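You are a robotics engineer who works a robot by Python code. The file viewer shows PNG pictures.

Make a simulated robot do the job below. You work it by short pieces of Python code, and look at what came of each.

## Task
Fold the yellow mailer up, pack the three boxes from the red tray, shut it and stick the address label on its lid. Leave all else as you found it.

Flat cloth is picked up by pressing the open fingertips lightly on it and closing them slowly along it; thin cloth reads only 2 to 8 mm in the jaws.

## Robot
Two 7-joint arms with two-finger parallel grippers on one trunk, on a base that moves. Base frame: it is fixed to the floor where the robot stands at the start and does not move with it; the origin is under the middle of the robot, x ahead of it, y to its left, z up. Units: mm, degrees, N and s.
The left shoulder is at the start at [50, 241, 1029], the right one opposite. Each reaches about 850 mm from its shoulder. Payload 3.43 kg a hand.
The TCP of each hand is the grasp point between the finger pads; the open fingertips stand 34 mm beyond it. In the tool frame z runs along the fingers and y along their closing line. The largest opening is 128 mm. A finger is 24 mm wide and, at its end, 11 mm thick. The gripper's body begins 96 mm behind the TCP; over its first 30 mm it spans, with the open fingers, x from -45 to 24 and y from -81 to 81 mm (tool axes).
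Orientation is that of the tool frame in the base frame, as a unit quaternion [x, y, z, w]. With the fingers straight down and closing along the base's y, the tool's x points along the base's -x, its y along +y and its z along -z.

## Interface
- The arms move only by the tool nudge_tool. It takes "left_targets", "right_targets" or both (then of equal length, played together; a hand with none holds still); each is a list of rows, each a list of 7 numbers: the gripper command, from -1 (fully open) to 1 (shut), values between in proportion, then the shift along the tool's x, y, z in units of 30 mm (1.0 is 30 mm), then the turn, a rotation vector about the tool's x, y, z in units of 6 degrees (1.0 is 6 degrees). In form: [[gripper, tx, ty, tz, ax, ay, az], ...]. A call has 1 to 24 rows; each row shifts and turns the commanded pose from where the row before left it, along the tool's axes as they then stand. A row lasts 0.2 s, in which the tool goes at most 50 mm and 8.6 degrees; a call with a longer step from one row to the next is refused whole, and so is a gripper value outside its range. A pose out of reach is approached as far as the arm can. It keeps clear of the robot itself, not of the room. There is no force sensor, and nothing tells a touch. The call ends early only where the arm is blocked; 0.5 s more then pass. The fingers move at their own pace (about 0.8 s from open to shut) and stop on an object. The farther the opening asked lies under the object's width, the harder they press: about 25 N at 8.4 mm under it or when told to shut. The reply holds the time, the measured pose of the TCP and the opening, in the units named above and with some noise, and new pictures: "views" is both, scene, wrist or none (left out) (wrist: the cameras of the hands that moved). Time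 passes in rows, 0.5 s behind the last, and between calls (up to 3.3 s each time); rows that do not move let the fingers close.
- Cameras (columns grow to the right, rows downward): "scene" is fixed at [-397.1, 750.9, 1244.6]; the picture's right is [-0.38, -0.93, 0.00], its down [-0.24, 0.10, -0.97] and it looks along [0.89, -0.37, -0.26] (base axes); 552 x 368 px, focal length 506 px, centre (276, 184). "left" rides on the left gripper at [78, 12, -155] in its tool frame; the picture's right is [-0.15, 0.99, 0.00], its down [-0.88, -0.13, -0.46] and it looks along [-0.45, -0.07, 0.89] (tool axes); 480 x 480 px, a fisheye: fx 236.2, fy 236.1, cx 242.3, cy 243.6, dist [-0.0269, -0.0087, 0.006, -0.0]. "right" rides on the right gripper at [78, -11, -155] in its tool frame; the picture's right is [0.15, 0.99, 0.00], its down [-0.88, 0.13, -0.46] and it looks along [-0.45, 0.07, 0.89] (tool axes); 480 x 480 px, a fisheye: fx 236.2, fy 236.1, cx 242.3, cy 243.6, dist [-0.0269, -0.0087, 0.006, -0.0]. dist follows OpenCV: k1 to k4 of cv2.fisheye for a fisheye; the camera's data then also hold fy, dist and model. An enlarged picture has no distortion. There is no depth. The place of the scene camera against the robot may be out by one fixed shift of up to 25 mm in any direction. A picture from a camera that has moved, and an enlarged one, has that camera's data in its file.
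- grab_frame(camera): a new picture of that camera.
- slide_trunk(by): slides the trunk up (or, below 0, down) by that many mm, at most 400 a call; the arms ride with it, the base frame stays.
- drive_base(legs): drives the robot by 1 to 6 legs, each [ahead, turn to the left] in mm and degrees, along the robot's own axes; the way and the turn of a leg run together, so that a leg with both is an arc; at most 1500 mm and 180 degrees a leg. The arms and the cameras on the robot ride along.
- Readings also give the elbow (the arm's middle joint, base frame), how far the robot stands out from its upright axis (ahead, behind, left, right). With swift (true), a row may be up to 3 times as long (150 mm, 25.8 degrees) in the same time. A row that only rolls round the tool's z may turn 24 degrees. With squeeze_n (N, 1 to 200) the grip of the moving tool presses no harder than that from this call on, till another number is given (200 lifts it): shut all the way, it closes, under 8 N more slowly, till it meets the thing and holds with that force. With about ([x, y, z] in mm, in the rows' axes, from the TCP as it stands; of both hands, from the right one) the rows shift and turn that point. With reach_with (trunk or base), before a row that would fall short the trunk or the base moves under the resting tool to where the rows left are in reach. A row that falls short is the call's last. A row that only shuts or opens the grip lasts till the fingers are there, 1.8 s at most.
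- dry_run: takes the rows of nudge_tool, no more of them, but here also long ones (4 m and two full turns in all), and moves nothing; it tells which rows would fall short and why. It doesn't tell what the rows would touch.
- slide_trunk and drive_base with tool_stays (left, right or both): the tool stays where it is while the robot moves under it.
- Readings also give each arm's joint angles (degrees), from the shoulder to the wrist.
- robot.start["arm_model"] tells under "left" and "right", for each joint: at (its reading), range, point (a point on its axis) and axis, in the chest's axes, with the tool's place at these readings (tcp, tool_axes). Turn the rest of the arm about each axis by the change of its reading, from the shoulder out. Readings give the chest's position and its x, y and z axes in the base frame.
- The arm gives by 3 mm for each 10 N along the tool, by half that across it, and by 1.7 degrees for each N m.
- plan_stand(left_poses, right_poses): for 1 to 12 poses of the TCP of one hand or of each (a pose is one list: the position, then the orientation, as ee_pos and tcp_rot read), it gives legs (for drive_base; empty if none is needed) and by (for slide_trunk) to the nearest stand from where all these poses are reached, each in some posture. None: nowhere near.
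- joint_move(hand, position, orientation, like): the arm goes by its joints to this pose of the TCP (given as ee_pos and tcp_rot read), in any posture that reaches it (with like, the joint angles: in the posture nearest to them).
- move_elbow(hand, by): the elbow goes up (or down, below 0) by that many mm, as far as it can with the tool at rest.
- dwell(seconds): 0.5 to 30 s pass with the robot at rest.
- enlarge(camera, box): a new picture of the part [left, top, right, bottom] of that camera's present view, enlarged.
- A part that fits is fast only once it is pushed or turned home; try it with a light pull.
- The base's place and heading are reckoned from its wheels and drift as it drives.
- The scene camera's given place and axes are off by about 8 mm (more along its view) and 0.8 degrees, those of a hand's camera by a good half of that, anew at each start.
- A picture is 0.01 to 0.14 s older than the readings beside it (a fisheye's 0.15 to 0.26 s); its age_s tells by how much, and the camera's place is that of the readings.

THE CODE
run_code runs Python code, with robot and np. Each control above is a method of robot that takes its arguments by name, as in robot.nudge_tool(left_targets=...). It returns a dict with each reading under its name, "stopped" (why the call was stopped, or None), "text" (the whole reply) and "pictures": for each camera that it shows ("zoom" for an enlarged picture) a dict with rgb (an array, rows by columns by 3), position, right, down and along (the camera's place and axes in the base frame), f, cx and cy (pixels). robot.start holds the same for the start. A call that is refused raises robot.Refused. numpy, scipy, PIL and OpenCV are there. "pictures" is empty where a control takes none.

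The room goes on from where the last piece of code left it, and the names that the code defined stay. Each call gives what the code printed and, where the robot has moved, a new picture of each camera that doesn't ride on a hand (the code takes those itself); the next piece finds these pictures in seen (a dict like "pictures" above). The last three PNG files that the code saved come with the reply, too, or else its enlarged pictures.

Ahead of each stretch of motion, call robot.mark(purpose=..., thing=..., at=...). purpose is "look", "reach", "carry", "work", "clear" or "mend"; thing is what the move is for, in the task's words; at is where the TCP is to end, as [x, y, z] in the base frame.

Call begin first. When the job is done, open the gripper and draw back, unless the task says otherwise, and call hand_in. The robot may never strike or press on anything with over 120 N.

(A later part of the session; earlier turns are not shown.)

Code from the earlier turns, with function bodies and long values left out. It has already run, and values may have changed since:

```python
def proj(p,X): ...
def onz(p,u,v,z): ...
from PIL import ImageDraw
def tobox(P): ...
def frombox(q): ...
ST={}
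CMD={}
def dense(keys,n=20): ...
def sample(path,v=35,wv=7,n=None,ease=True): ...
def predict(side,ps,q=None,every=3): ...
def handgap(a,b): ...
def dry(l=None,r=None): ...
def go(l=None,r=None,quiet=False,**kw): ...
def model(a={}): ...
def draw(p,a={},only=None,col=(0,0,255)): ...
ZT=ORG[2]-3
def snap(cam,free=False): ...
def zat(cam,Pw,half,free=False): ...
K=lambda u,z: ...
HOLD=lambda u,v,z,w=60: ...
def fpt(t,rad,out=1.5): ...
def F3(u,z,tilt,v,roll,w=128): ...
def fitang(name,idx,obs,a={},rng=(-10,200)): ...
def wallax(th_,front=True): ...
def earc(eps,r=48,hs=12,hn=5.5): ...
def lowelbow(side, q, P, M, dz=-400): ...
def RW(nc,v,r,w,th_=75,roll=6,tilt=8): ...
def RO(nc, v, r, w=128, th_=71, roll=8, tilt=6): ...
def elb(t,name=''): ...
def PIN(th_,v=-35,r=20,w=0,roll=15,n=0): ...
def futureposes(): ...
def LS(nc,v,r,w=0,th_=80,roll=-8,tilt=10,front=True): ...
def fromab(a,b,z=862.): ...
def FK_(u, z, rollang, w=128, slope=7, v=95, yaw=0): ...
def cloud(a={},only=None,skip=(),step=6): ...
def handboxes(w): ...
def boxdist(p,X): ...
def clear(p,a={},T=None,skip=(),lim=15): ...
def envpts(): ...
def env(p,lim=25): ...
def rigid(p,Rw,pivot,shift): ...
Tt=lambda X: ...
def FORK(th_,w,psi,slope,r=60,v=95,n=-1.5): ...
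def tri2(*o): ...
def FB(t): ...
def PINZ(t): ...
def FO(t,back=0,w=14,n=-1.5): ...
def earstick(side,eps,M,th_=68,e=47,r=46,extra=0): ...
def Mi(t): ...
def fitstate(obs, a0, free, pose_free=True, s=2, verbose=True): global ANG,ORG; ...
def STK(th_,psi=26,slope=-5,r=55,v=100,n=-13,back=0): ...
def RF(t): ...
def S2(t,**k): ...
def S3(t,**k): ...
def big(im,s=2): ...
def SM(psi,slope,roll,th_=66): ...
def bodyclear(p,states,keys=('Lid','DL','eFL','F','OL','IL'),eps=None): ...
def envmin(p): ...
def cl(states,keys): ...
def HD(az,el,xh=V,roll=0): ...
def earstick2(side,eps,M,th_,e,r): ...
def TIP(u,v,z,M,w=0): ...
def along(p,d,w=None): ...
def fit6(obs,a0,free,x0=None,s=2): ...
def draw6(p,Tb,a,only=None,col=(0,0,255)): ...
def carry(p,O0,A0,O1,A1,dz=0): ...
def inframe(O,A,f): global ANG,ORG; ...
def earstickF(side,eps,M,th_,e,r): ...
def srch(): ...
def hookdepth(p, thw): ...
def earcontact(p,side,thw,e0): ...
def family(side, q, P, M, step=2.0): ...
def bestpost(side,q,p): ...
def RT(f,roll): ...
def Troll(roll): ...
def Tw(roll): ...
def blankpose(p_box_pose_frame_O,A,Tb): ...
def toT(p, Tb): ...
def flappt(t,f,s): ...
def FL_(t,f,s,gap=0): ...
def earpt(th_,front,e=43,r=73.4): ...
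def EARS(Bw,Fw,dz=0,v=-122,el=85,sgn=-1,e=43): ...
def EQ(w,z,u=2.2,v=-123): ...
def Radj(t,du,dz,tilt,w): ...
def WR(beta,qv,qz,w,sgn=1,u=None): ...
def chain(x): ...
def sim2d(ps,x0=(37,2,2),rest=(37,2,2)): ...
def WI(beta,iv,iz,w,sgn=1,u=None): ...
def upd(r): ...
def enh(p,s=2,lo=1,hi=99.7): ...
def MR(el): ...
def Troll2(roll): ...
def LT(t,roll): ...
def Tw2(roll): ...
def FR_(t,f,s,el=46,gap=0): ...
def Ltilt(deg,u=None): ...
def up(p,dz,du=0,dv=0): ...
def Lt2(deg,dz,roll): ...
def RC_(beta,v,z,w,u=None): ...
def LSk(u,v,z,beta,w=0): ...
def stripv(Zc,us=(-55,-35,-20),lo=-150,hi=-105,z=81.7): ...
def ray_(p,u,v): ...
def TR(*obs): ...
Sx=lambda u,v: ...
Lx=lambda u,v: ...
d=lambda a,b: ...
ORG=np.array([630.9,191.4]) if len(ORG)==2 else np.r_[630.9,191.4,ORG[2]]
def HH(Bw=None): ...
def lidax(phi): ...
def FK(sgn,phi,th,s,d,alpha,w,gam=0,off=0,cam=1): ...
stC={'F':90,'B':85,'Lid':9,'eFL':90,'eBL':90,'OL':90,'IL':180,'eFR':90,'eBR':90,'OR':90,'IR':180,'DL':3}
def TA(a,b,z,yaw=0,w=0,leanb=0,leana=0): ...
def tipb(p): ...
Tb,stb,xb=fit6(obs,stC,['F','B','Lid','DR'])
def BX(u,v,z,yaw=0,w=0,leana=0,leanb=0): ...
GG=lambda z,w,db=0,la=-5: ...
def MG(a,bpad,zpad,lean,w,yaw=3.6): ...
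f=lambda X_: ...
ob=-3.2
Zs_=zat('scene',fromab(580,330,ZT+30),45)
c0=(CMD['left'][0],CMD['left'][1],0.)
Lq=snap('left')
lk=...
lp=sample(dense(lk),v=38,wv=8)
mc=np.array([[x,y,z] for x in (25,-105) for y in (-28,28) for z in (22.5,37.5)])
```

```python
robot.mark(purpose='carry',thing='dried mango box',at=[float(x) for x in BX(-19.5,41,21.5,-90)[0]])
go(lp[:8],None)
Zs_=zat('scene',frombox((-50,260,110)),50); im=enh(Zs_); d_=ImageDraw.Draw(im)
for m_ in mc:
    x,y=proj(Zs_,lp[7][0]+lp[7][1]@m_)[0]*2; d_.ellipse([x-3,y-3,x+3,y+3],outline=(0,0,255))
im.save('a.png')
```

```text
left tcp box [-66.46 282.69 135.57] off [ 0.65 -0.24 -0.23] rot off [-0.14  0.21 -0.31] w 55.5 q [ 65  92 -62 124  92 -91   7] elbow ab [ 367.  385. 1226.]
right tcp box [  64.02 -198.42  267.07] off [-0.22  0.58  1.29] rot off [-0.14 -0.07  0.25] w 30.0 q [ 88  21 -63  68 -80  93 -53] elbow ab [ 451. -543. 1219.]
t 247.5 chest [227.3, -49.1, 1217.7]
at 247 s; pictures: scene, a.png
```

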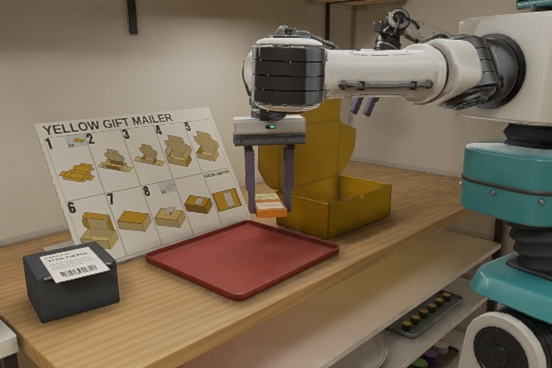

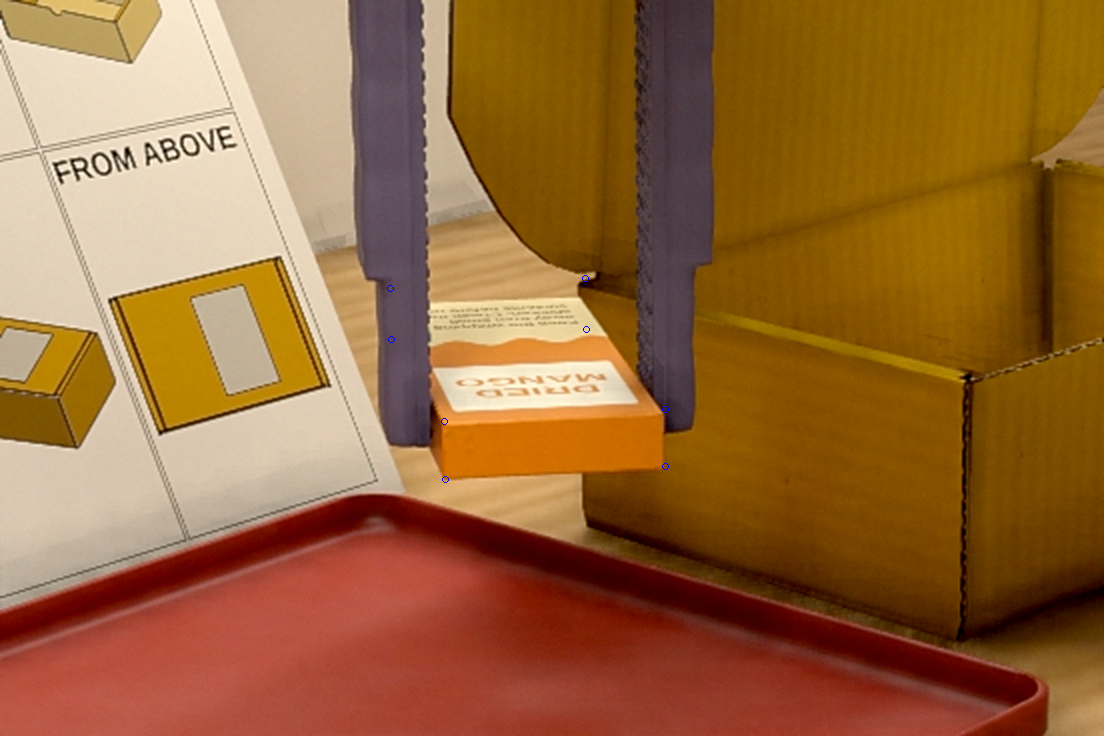

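```python
lk=[CMD['left'],BX(-62,255,112,-46),BX(-45,170,113,-75),BX(-28,85,110,-89),BX(-22,45,92,-90),BX(-19.5,41,60,-90),BX(-19.5,41,30,-90),BX(-19.5,41,21.5,-90)]
lp=sample(dense(lk),v=40,wv=8); lp=[(p[0],p[1],0.) for p in lp]+[BX(-19.5,41,21.5,-90)]
LWAIT=FK(1,86,0,158,72,30,30,off=6,cam=1)
rel=[BX(-19.5,41,21.5,-90,59),BX(-19.5,41,21.5,-90,65),BX(-19.5,41,23,-90,65)]
lk2=[rel[-1],BX(-20,42,60,-90,65),BX(-25,60,108,-90,60,leanb=6),BX(-22,125,170,-90,45,leanb=20),BX(10,178,222,-90,32,leanb=29),LWAIT]
lp2=sample(dense(lk2),v=42,wv=8)
for p in lp2: print(tipb(p),clear(p,stb,lim=14),{k:round(v) for k,v in envmin(p).items() if v<50},round(handgap(p,CMD['right'])))
q=predict('left',lp,every=100); q=predict('left',lp2,q=q,every=3)
robot.mark(purpose='carry',thing='dried mango box',at=[float(x) for x in lp[-1][0]])
go(lp,None)
Rq=zat('right',frombox((0,0,30)),60); enh(Rq).save('c.png'); enh(snap('left')).save('a.png')
```

```text
[-19.8  41.6  43.6] ['F/f-thick 9', 'Lid/housing 12', 'T/housing 11'] {'table': 44} 168
[-22.   49.1  79. ] ['F/f- 12', 'Lid/rail 12', 'T/housing 11'] {} 182
[-24.8  63.8 111.6] ['T/housing 12'] {} 206
[-23.6  89.5 135.9] ['T/rail 10'] {} 247
[-22.5 115.2 160.5] [] {} 287
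[-13.1 139.7 184.4] [] {} 305
[  1.4 163.7 207.9] [] {} 326
[ 25.1 179.1 225.8] [] {} 340
[ 53.2 181.1 233. ] [] {} 342
[ 66.3 182.  236.4] [] {} 343
left 0 [ 65  90 -62 124  92 -93   5] err 0 elbow ab [ 373.  381. 1219.] wrist [ 592.  175. 1235.]
left 12 [ 72  45 -81 111  77 -91 -14] err 0 elbow ab [ 549.  233. 1149.] wrist [ 633.  -55. 1151.]
left 0 [ 74  45 -79 112  80 -93 -13] err 0 elbow ab [ 551.  234. 1158.] wrist [ 633.  -55. 1173.]
left 3 [ 78  63 -68 118  96 -91 -24] err 0 elbow ab [ 495.  311. 1192.] wrist [ 631.   51. 1259.]
left 6 [ 78  78 -60 106 113 -91 -47] err 0 elbow ab [ 430.  358. 1211.] wrist [ 659.  188. 1308.]
left 9 [ 81  72 -58  91 111 -94 -56] err 0 elbow ab [ 459.  341. 1211.] wrist [ 708.  220. 1329.]
left tcp box [-18.33  41.3   57.37] off [1.17 0.3  1.87] rot off [-0.32 -0.35  0.04] w 55.5 q [ 67  44 -75 111  74 -94 -14] elbow ab [ 545.  235. 1130.]
right tcp box [  63.23 -197.74  268.47] off [-1.01  1.26  2.69] rot off [-0.17 -0.23  0.21] w 30.0 q [ 88  21 -63  68 -80  93 -53] elbow ab [ 451. -543. 1219.]
t 250.3 chest [226.7, -49.3, 1219.2]
at 250 s; pictures: scene, c.png, a.png
```

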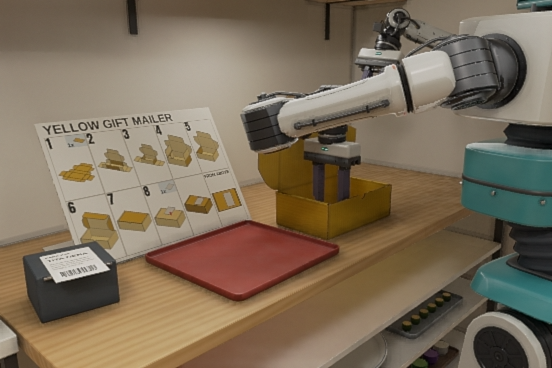

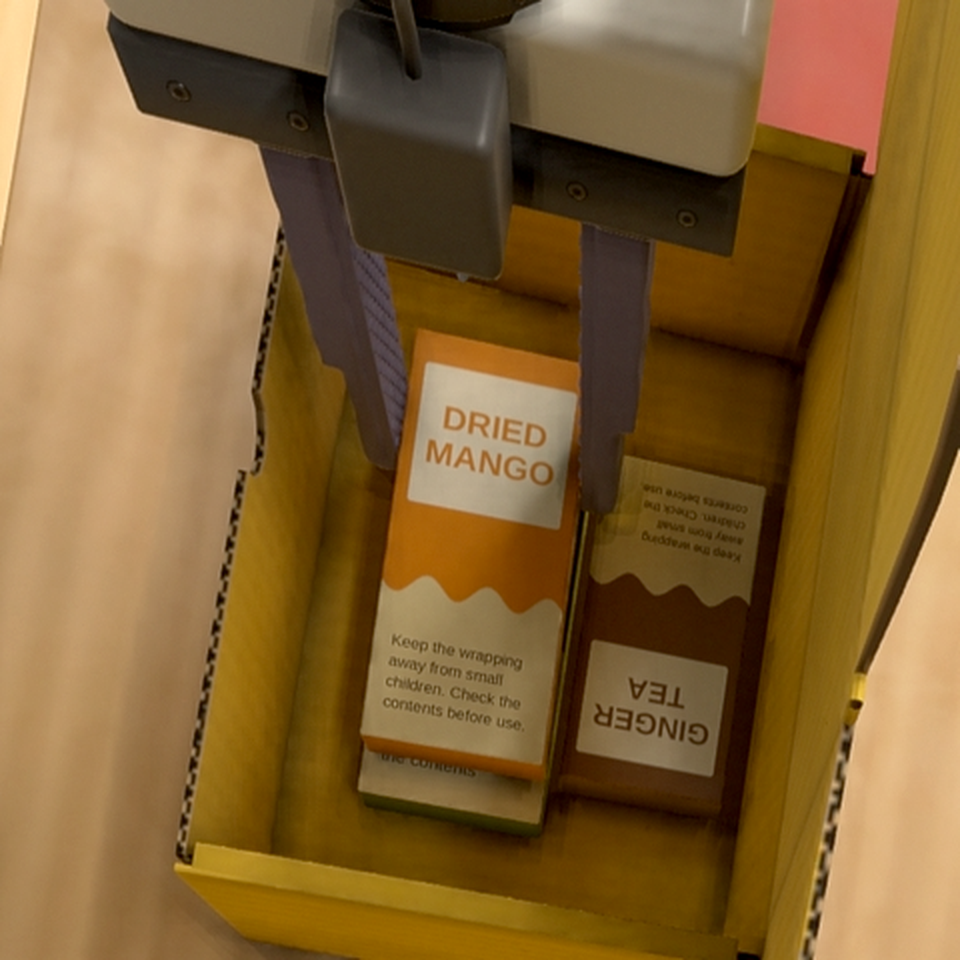

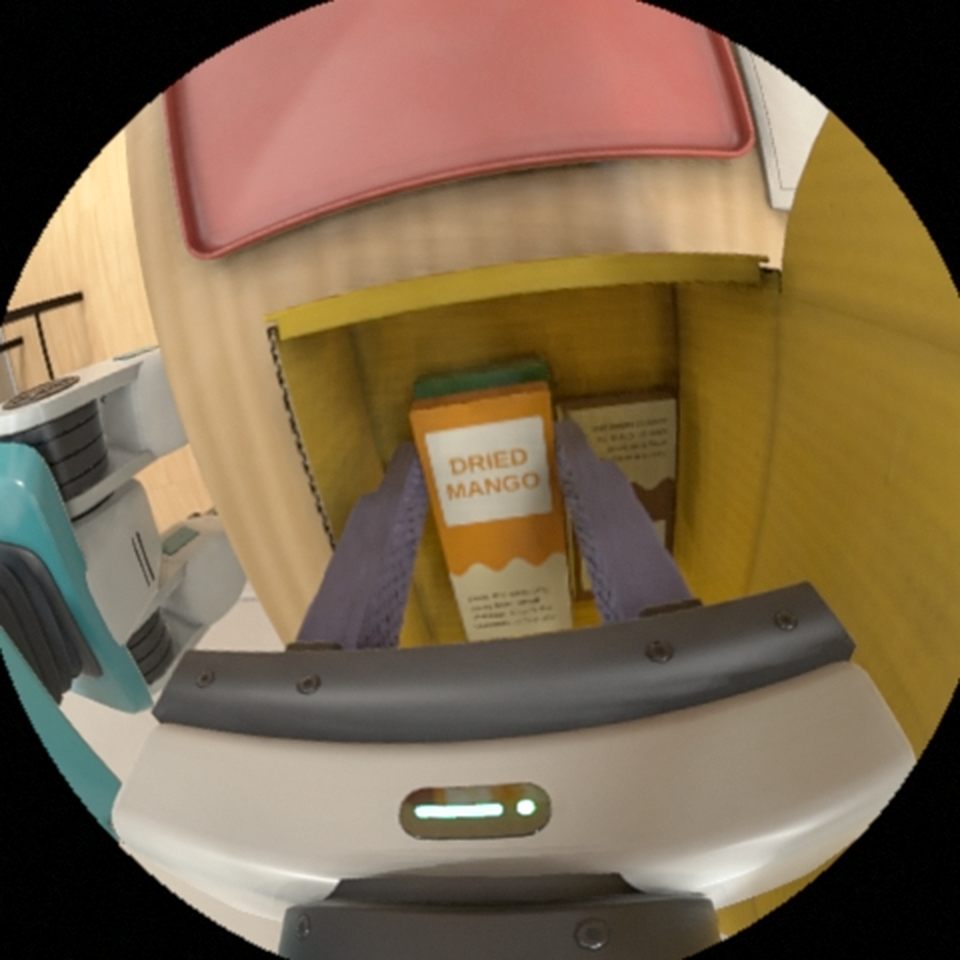

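```python
robot.mark(purpose='reach',thing='left dust flap of the yellow mailer',at=[float(x) for x in lp2[-1][0]])
go(rel+lp2,None)
Lq=snap('left'); Rq=snap('right'); Zs_=zat('scene',frombox((20,0,140)),85)
enh(Lq).save('a.png'); enh(Rq).save('b.png'); enh(Zs_).save('c.png')
```

```text
left tcp box [ 65.36 198.71 266.87] off [ 1.12 -0.29  1.09] rot off [-0.15  0.06 -0.43] w 31.4 q [ 76  70 -50  90 109 -97 -55] elbow ab [ 466.  336. 1200.]
right tcp box [  64.73 -198.31  267.37] off [0.49 0.69 1.59] rot off [-0.08 -0.17  0.23] w 30.0 q [ 88  21 -63  68 -79  93 -53] elbow ab [ 452. -544. 1216.]
t 253.6 chest [227.8, -47.5, 1216.1]
at 254 s; pictures: scene, a.png, b.png, c.png
```

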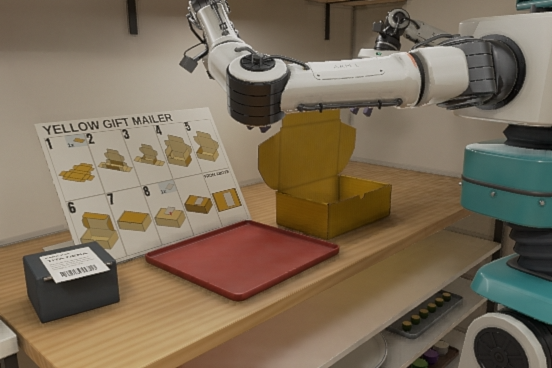

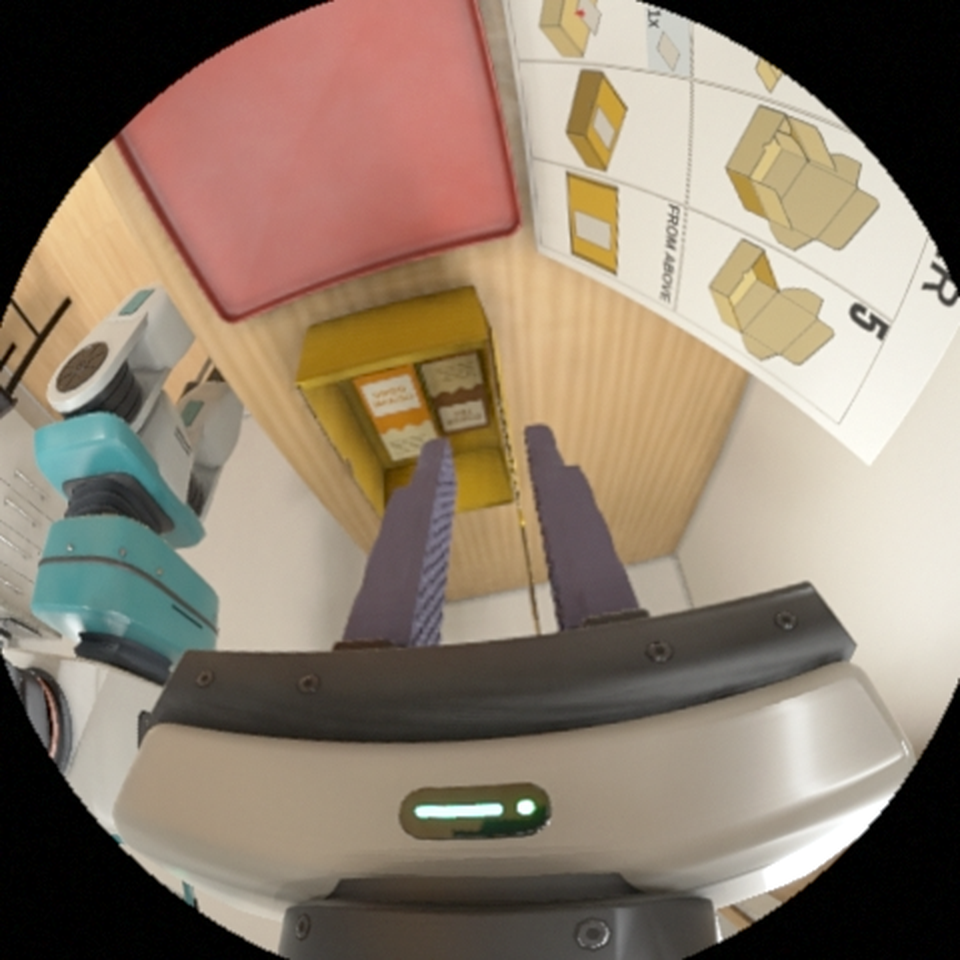

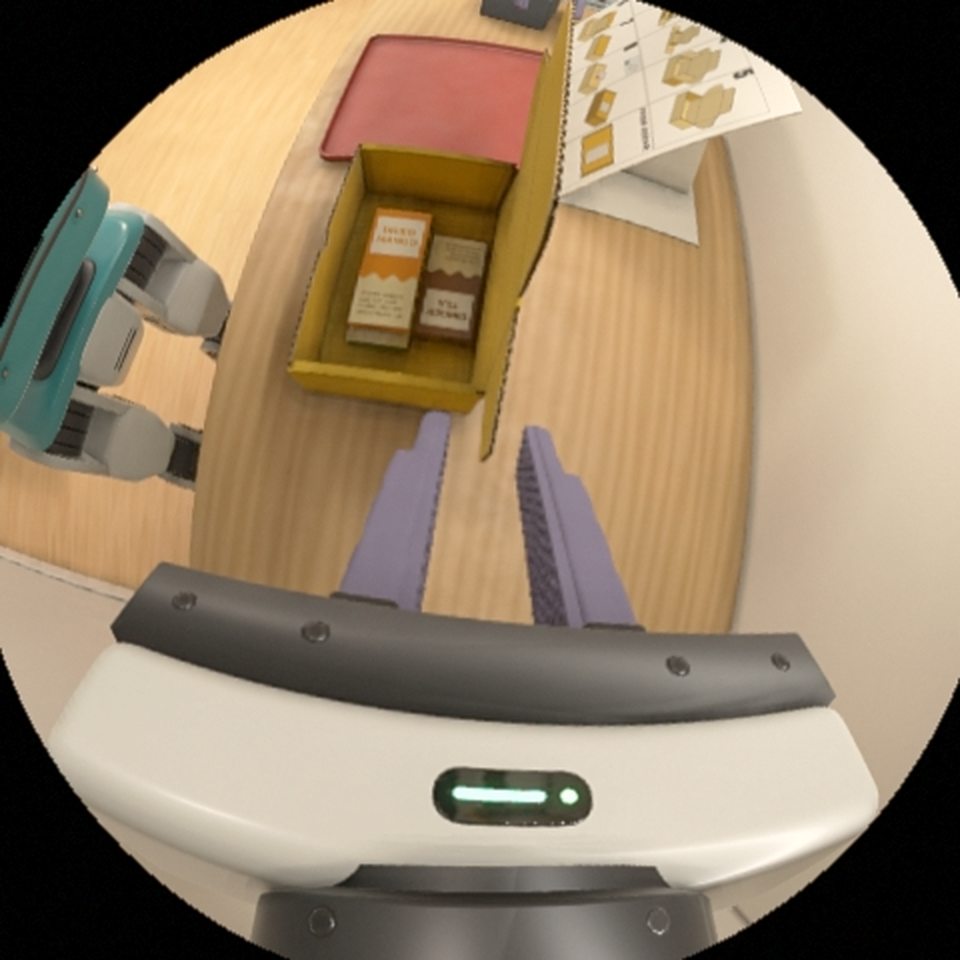

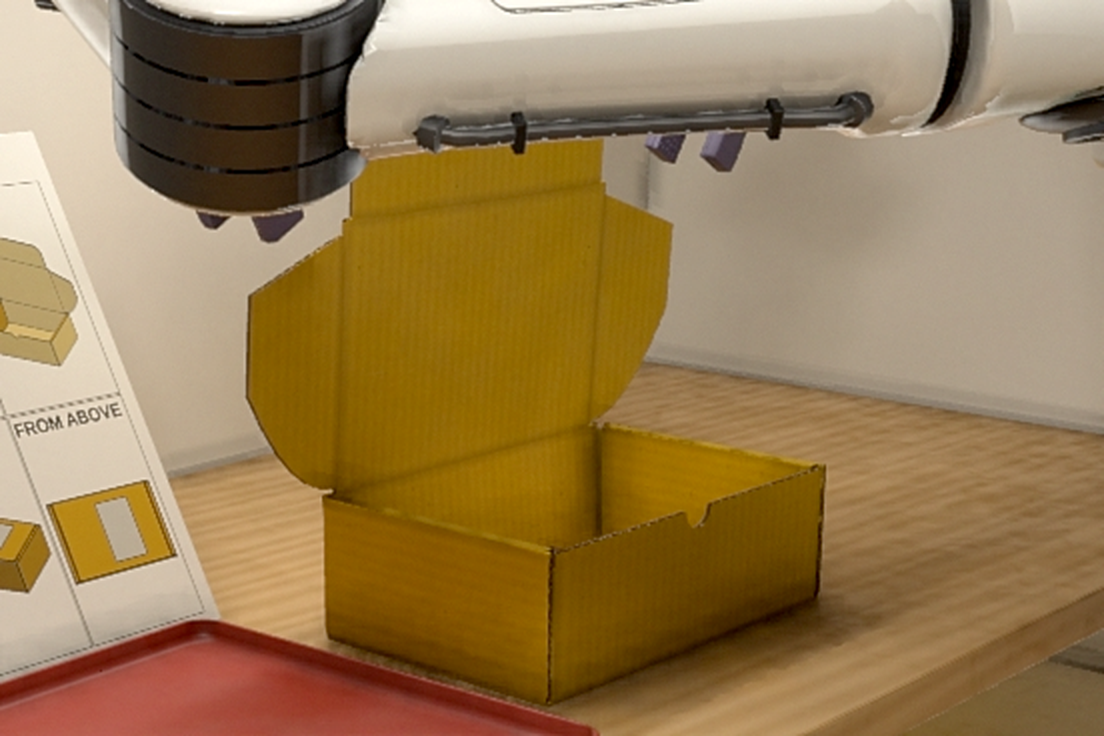

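```python
Zl=zat('left',frombox((50,120,150)),75); Zr=zat('right',frombox((50,-140,170)),75)
st0={**stC,'B':86,'Lid':7.5,'DL':2.5,'DR':1.5}
enh(Zl).save('a.png'); enh(Zr).save('b.png')
for Z_ in (Zl,Zr):
    m=model(st0); print({k+str(i):np.round(proj(Z_,frombox(m[k][i]))[0]*2).astype(int).tolist() for k,i in [('DL',5),('DL',4),('DR',5),('DR',4),('Lid',1),('Lid',2),('F',1),('F',2),('B',1),('B',2)]})
```

```text
{'DL5': [590, 478], 'DL4': [566, 281], 'DR5': [703, 1107], 'DR4': [685, 983], 'Lid1': [709, 1131], 'Lid2': [659, 820], 'F1': [284, 848], 'F2': [2, 432], 'B1': [660, 774], 'B2': [589, 308]}
{'DL5': [838, -1004], 'DL4': [779, -689], 'DR5': [607, 723], 'DR4': [586, 750], 'Lid1': [689, 303], 'Lid2': [851, -891], 'F1': [25, 462], 'F2': [159, -369], 'B1': [604, 563], 'B2': [712, -220]}
at 254 s; pictures: a.png, b.png
```

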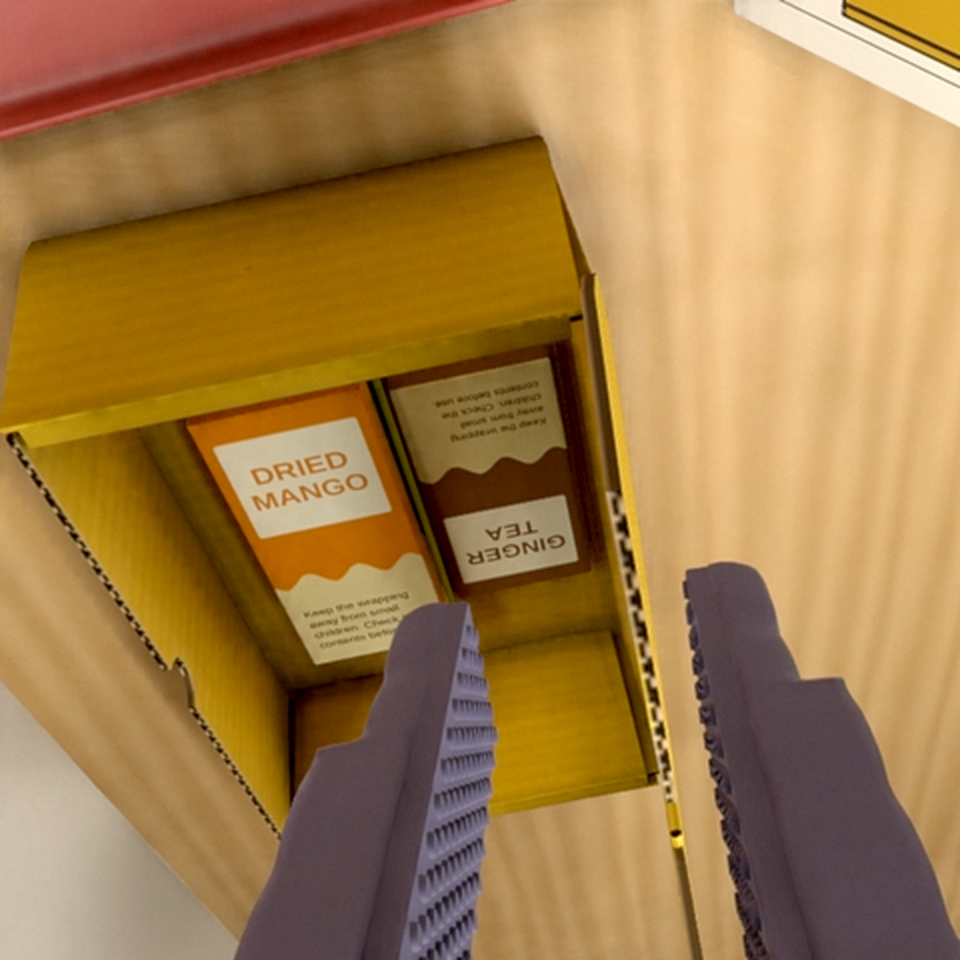

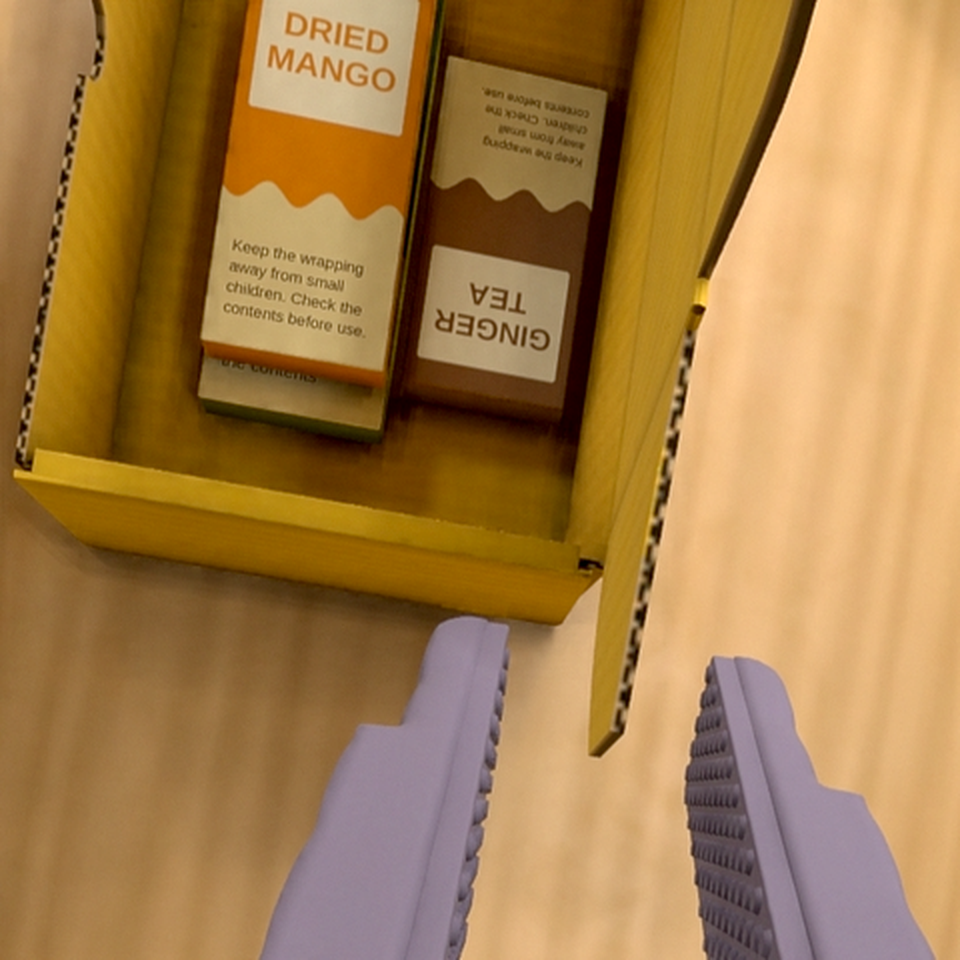

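```python
oS=[('Lid',2,Zs_,343,221),('Lid',1,Zs_,605,183),('DL',5,Zs_,249,296),('DL',4,Zs_,247,398),('DR',5,Zs_,672,224),('DR',4,Zs_,667,305),('F',2,Zs_,554,551),('F',1,Zs_,821,467),('F',3,Zs_,552,700),('F',0,Zs_,815,595),('base',2,Zs_,330,636),('B',1,Zs_,594,424)]
oL=[('DL',5,Zl,614,492),('DL',4,Zl,588,277),('Lid',2,Zl,677,835),('F',2,Zl,12,437),('B',1,Zl,655,778)]
oR=[('DR',5,Zr,620,733),('DR',4,Zr,596,755),('Lid',1,Zr,700,309),('F',1,Zr,24,468),('B',1,Zr,602,568)]
for o in (oS,oS+oL+oR):
    Tb,stb,xb=fit6(o,st0,['B','Lid','DL','DR']); print(np.round(tobox(np.r_[xb[:2],ZT+xb[2]]),1))
m=model(stb)
for k,i in [('DL',5),('DL',4),('DR',5),('DR',4),('Lid',0),('Lid',1),('Lid',2),('Lid',3)]: print(k,i,np.round(tobox(Tb[0]@m[k][i]+Tb[1]),1))
```

```text
x [632.2 189.8   0.9  23.9   0.5   0. ] ab [653. -99.   0.] {'F': 90, 'B': 83.8, 'Lid': 10.4, 'eFL': 90, 'eBL': 90, 'OL': 90, 'IL': 180, 'eFR': 90, 'eBR': 90, 'OR': 90, 'IR': 180, 'DL': 2.7, 'DR': 1.9} 
 res [ 0.1  0.6 -0.5  0.4  0.3 -0.1 -0.1 -0.5  0.7 -1.1 -0.6  0.7 -0.2 -0.3 -0.3 -1.6  0.1  0.9  0.1  1.4  0.2 -0.5  0.3 -0. ]
[ 0.5 -2.   0.9]
x [631.8 190.4   1.   24.    0.5   0. ] ab [653. -98.   0.] {'F': 90, 'B': 86.6, 'Lid': 6.5, 'eFL': 90, 'eBL': 90, 'OL': 90, 'IL': 180, 'eFR': 90, 'eBR': 90, 'OR': 90, 'IR': 180, 'DL': 1.3, 'DR': 0.5} 
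 res [ 0.5  0.2 -0.4 -0.1 -0.1 -0.6  0.1 -0.7 -0.3 -1.9 -0.8  0.2 -0.1 -0.2 -0.8 -1.7  0.1  1.  -0.4  1.3 -0.1 -0.3  2.5  0.2  0.4 -1.7 -0.6  1.9 -0.5 -2.3 -0.9
  0.2  1.9 -0.6 -0.3  0.2 -0.9  0.8 -0.2  1.   0.1 -1.1  0.1  0.2]
[ 0.4 -1.3  1. ]
DL 5 [ 76.1 177.3 199. ]
DL 4 [ 78.5 177.3 146.1]
DR 5 [  75.4 -180.7  198.9]
DR 4 [  77.8 -180.7  146. ]
Lid 0 [  81.7 -111.7   79.6]
Lid 1 [  75.  -111.7  228.9]
Lid 2 [ 76.  108.3 229. ]
Lid 3 [ 82.7 108.3  79.7]
at 254 s; pictures: none, as the robot has not moved
```

```python
ORG=np.array([631.8,190.4]) if len(ORG)==2 else np.r_[631.8,190.4,ORG[2]]; ANG=24.0; BW=86.3
def FO_(sgn,phi,th,s,d,alpha,w,gam=0,cen=False):
    off=0 if cen else w/2*np.cos(np.radians(gam))-1.5
    return FK(sgn,phi,th,s,d,alpha,w,gam,off,cam=sgn)
def stA(phi,th,T=0): return {**stC,'B':BW,'Lid':180-BW-phi,'DL':th,'DR':th,'T':T}
A1k=[(87.3,0,135,62,30,26,0,True),(87.3,0,114,52,30,20,0,True),(87.3,0,102,46,30,10,0,True)]
A2k=[(87,3,102,46,30,7,0,True),(86,25,102,47,28,7,0,True),(85,50,101,48,25,7,0,True),(84,75,100,50,22,9,4,False),(83,96,100,51,19,13,10,False)]
A3k=[(76,96,100,52,13,13,10,False),(66,96,100,53,3,13,10,False),(56,96,100,54,-7,13,10,False),(47,96,100,55,-16,13,10,False)]
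def expand(keys,ns):
    out=[]
    for a_,b_,n in zip(keys[:-1],keys[1:],ns):
        for t in np.linspace(0,1,n+1)[1:]:
            out.append((a_,b_,t))
    return out
def poseA(sgn,a_,b_,t):
    k=[x+(y-x)*t for x,y in zip(a_[:7],b_[:7])]
    o=lambda c:0 if c[7] else c[5]/2*np.cos(np.radians(c[6]))-1.5
    return FK(sgn,*k,o(a_)+(o(b_)-o(a_))*t,cam=sgn),k
seq=[(A1k[0],A1k[0],0)]+expand(A1k+A2k+A3k,[1,1,1,3,3,3,3,1,2,2,2])
LA=[poseA(1,*s)[0] for s in seq]; RAp=[poseA(-1,*s)[0] for s in seq]; KK=[poseA(1,*s)[1] for s in seq]
for l_,r_,k in zip(LA,RAp,KK):
    a=stA(k[0],k[1]); print(np.round(k[:2]),tipb(l_),clear(l_,a,skip=('DL',),lim=10),clear(r_,a,skip=('DR',),lim=10),round(handgap(l_,r_)))
predict('left',LA,every=3); predict('right',RAp,every=3)
print(dry(LA,RAp))
```

```text
[87.  0.] [ 75.2 172.  214.2] [] [] 323
[87.  0.] [ 76.2 162.  193.2] [] [] 303
[87.  0.] [ 76.7 156.  181.2] [] [] 291
[87.  3.] [ 73.8 155.9 181.1] [] [] 290
[87. 10.] [ 67.3 155.6 180.7] [] [] 285
[86. 18.] [ 60.9 154.5 180.2] [] [] 280
[86. 25.] [ 54.6 152.6 179.7] [] [] 274
[86. 33.] [ 47.9 149.5 178.7] [] [] 257
[85. 42.] [ 41.7 145.6 177.8] [] [] 222
[85. 50.] [ 36.1 140.9 176.7] [] [] 187
[85. 58.] [ 30.4 134.7 175.7] [] [] 159
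[84. 67.] [ 25.8 127.7 174.6] [] [] 134
[84. 75.] [ 22.3 120.1 173.7] [] [] 111
[84. 82.] [ 20.5 113.4 173.2] [] [] 99
[83. 89.] [ 19.5 106.6 172.8] [] [] 88
[83. 96.] [ 19.5  99.8 172.5] [] [] 70
[76. 96.] [  7.7  99.7 164. ] [] [] 72
[71. 96.] [  0.1  99.6 157.1] [] [] 75
[66. 96.] [ -6.8  99.6 149.5] [] [] 77
[61. 96.] [-13.   99.5 141.3] [] [] 80
[56. 96.] [-18.5  99.5 132.5] [] [] 82
[52. 96.] [-22.7  99.4 124.2] ['T/rail 6'] ['T/rail 6'] 84
[47. 96.] [-26.3  99.4 115.5] ['T/rail 2'] ['T/rail 2'] 87
left 0 [ 74  68 -52  89 108 -95 -56] err 0 elbow ab [ 475.  331. 1192.] wrist [ 724.  208. 1307.]
left 3 [ 69  70 -53  94 106 -87 -52] err 0 elbow ab [ 466.  336. 1184.] wrist [ 714.  192. 1273.]
left 6 [ 67  79 -53 113  99 -75 -22] err 0 elbow ab [ 424.  362. 1198.] wrist [ 643.  170. 1273.]
left 9 [ 68  79 -55 128  83 -77  19] err 0 elbow ab [ 425.  362. 1199.] wrist [ 585.  118. 1272.]
left 12 [ 71  71 -56 133  75 -88  54] err 0 elbow ab [ 461.  340. 1188.] wrist [ 560.   69. 1271.]
left 15 [ 71  65 -56 134  71 -93  78] err 0 elbow ab [ 486.  320. 1179.] wrist [ 554.   42. 1270.]
left 18 [ 66  70 -57 141  67 -88  82] err 0 elbow ab [ 464.  337. 1177.] wrist [ 524.   50. 1243.]
left 21 [ 60  73 -58 144  63 -82  83] err 3 elbow ab [ 447.  347. 1171.] wrist [ 512.   57. 1218.]
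left 22 [ 56  73 -55 144  61 -81  82] err 7 elbow ab [ 443.  348. 1166.] wrist [ 512.   59. 1209.]
right 0 [ 86  19 -64  65 -80  91 -54] err 0 elbow ab [ 456. -532. 1206.] wrist [ 710. -406. 1307.]
right 3 [ 83  20 -66  70 -83  86 -49] err 0 elbow ab [ 453. -536. 1186.] wrist [ 700. -390. 1273.]
right 6 [ 82  27 -69  92 -93  78 -15] err 0 elbow ab [ 430. -570. 1183.] wrist [ 631. -365. 1273.]
right 9 [  84   26  -73  105 -107   81   25] err 0 elbow ab [ 435. -564. 1192.] wrist [ 575. -310. 1272.]
right 12 [  85   19  -74  107 -113   88   57] err 0 elbow ab [ 455. -534. 1195.] wrist [ 553. -260. 1271.]
right 15 [  84   14  -73  106 -116   92   79] err 0 elbow ab [ 465. -510. 1188.] wrist [ 548. -233. 1270.]
right 18 [  80   17  -75  114 -120   90   83] err 0 elbow ab [ 456. -524. 1170.] wrist [ 517. -240. 1243.]
right 21 [  77   20  -77  118 -124   88   85] err 0 elbow ab [ 447. -535. 1152.] wrist [ 502. -246. 1217.]
right 22 [  76   20  -78  119 -125   87   85] err 0 elbow ab [ 444. -537. 1147.] wrist [ 498. -248. 1208.]
dry: 23 rows; left hand would fall short: row 22 (row 22: joint 4 at its end (1 is at the shoulder); short by 5.0 mm and 0.0 degrees; the last pose is in reach with the trunk moved by -100.0 mm; with reach_with the robot looks for a place from which the rows are in reach) | hand gap 70
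None
at 254 s; pictures: scene
```

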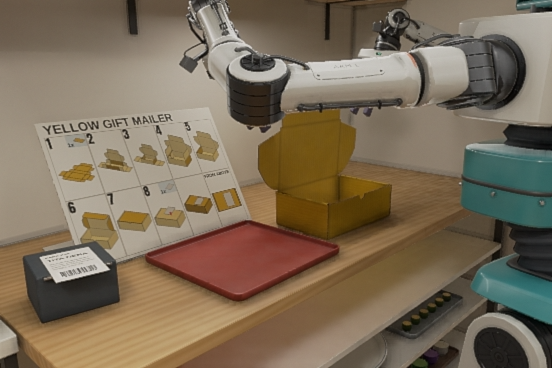

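```python
robot.mark(purpose='work',thing='dust flaps of the yellow mailer',at=[float(x) for x in LA[15][0]])
go(LA[:16],RAp[:16])
Lq=snap('left'); Rq=snap('right'); Zs_=zat('scene',frombox((20,0,140)),80)
a=stA(83,96)
big(draw(Lq,a),2).save('a.png'); big(draw(Rq,a),2).save('b.png'); big(draw(Zs_,a),2).save('c.png')
```

```text
left tcp box [  4.91 105.2  201.77] off [ 0.63  0.67 -0.73] rot off [ 0.03 -0.38  0.15] w 13.9 q [ 70  65 -56 134  70 -92  78] elbow ab [ 484.  322. 1180.]
right tcp box [   4.32 -105.37  202.57] off [ 0.04 -0.84  0.07] rot off [-0.18  0.06 -0.29] w 13.3 q [  83   14  -73  106 -118   92   79] elbow ab [ 465. -509. 1188.]
t 257.9 chest [227.9, -48.1, 1222.2]
at 258 s; pictures: scene, a.png, b.png, c.png
```

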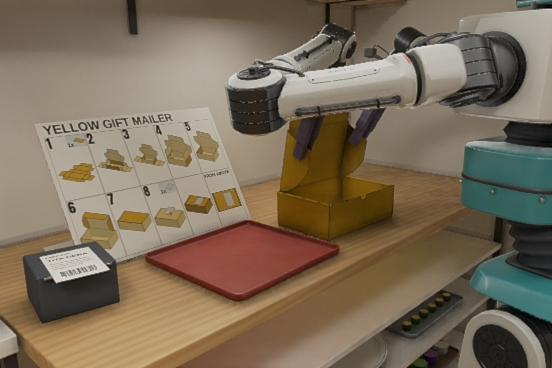

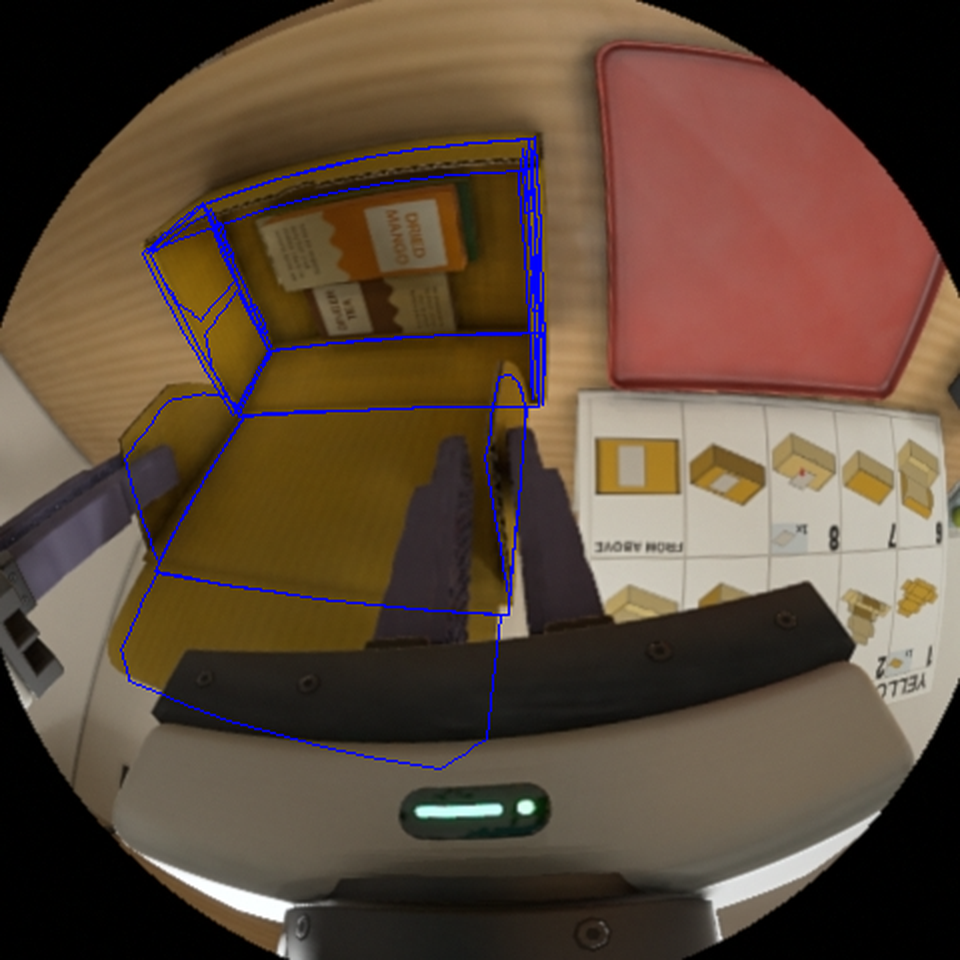

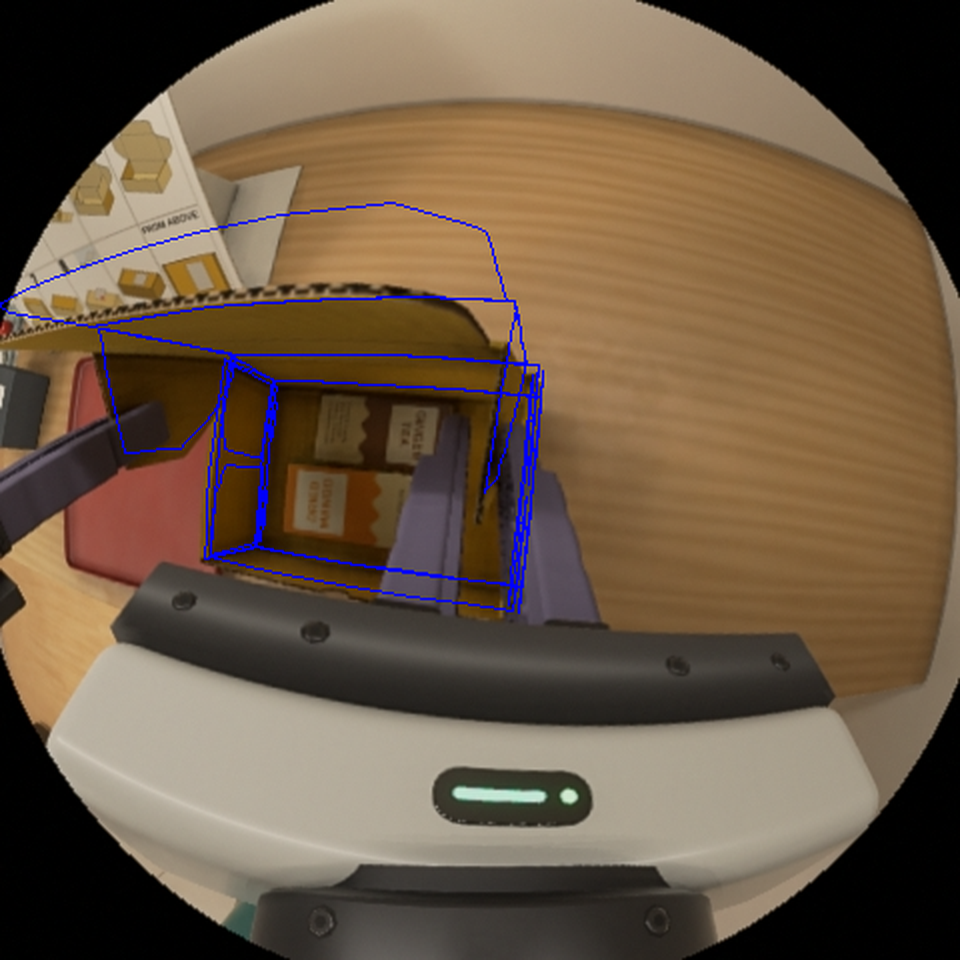

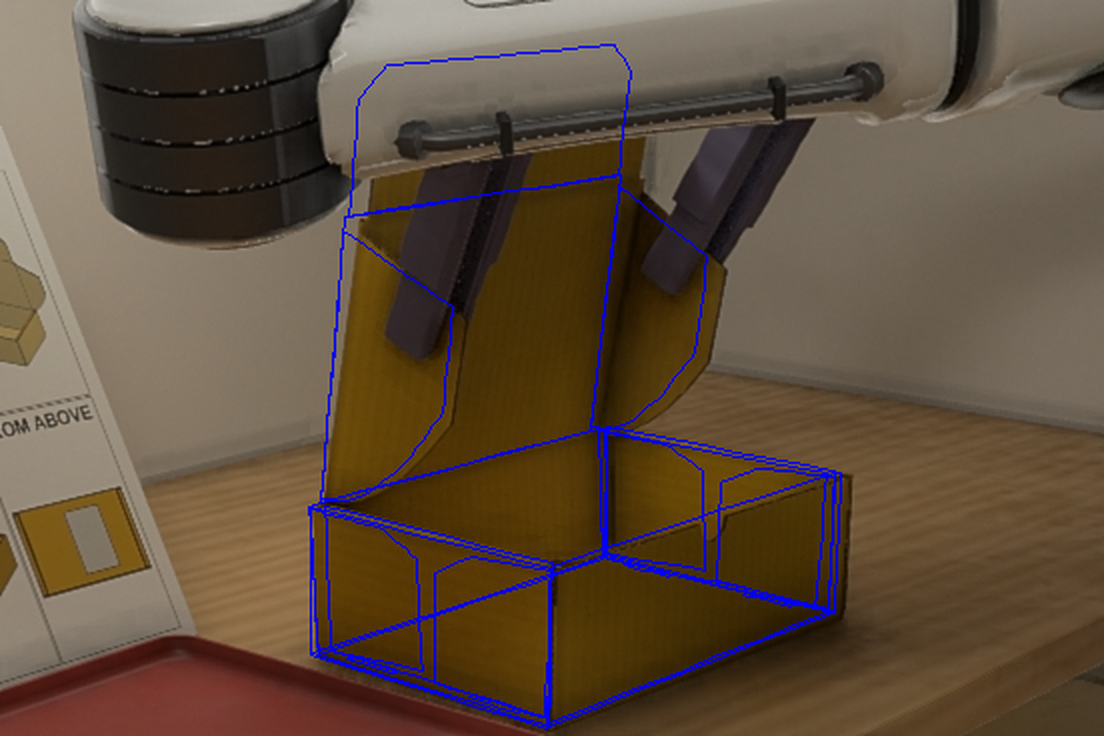

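```python
Zl=zat('left',frombox((20,20,100)),125); Zr=zat('right',frombox((20,-30,110)),125)
enh(Zl).save('a.png'); enh(Zr).save('b.png'); enh(Zs_).save('c.png')
```

```text
at 258 s; pictures: a.png, b.png, c.png
```

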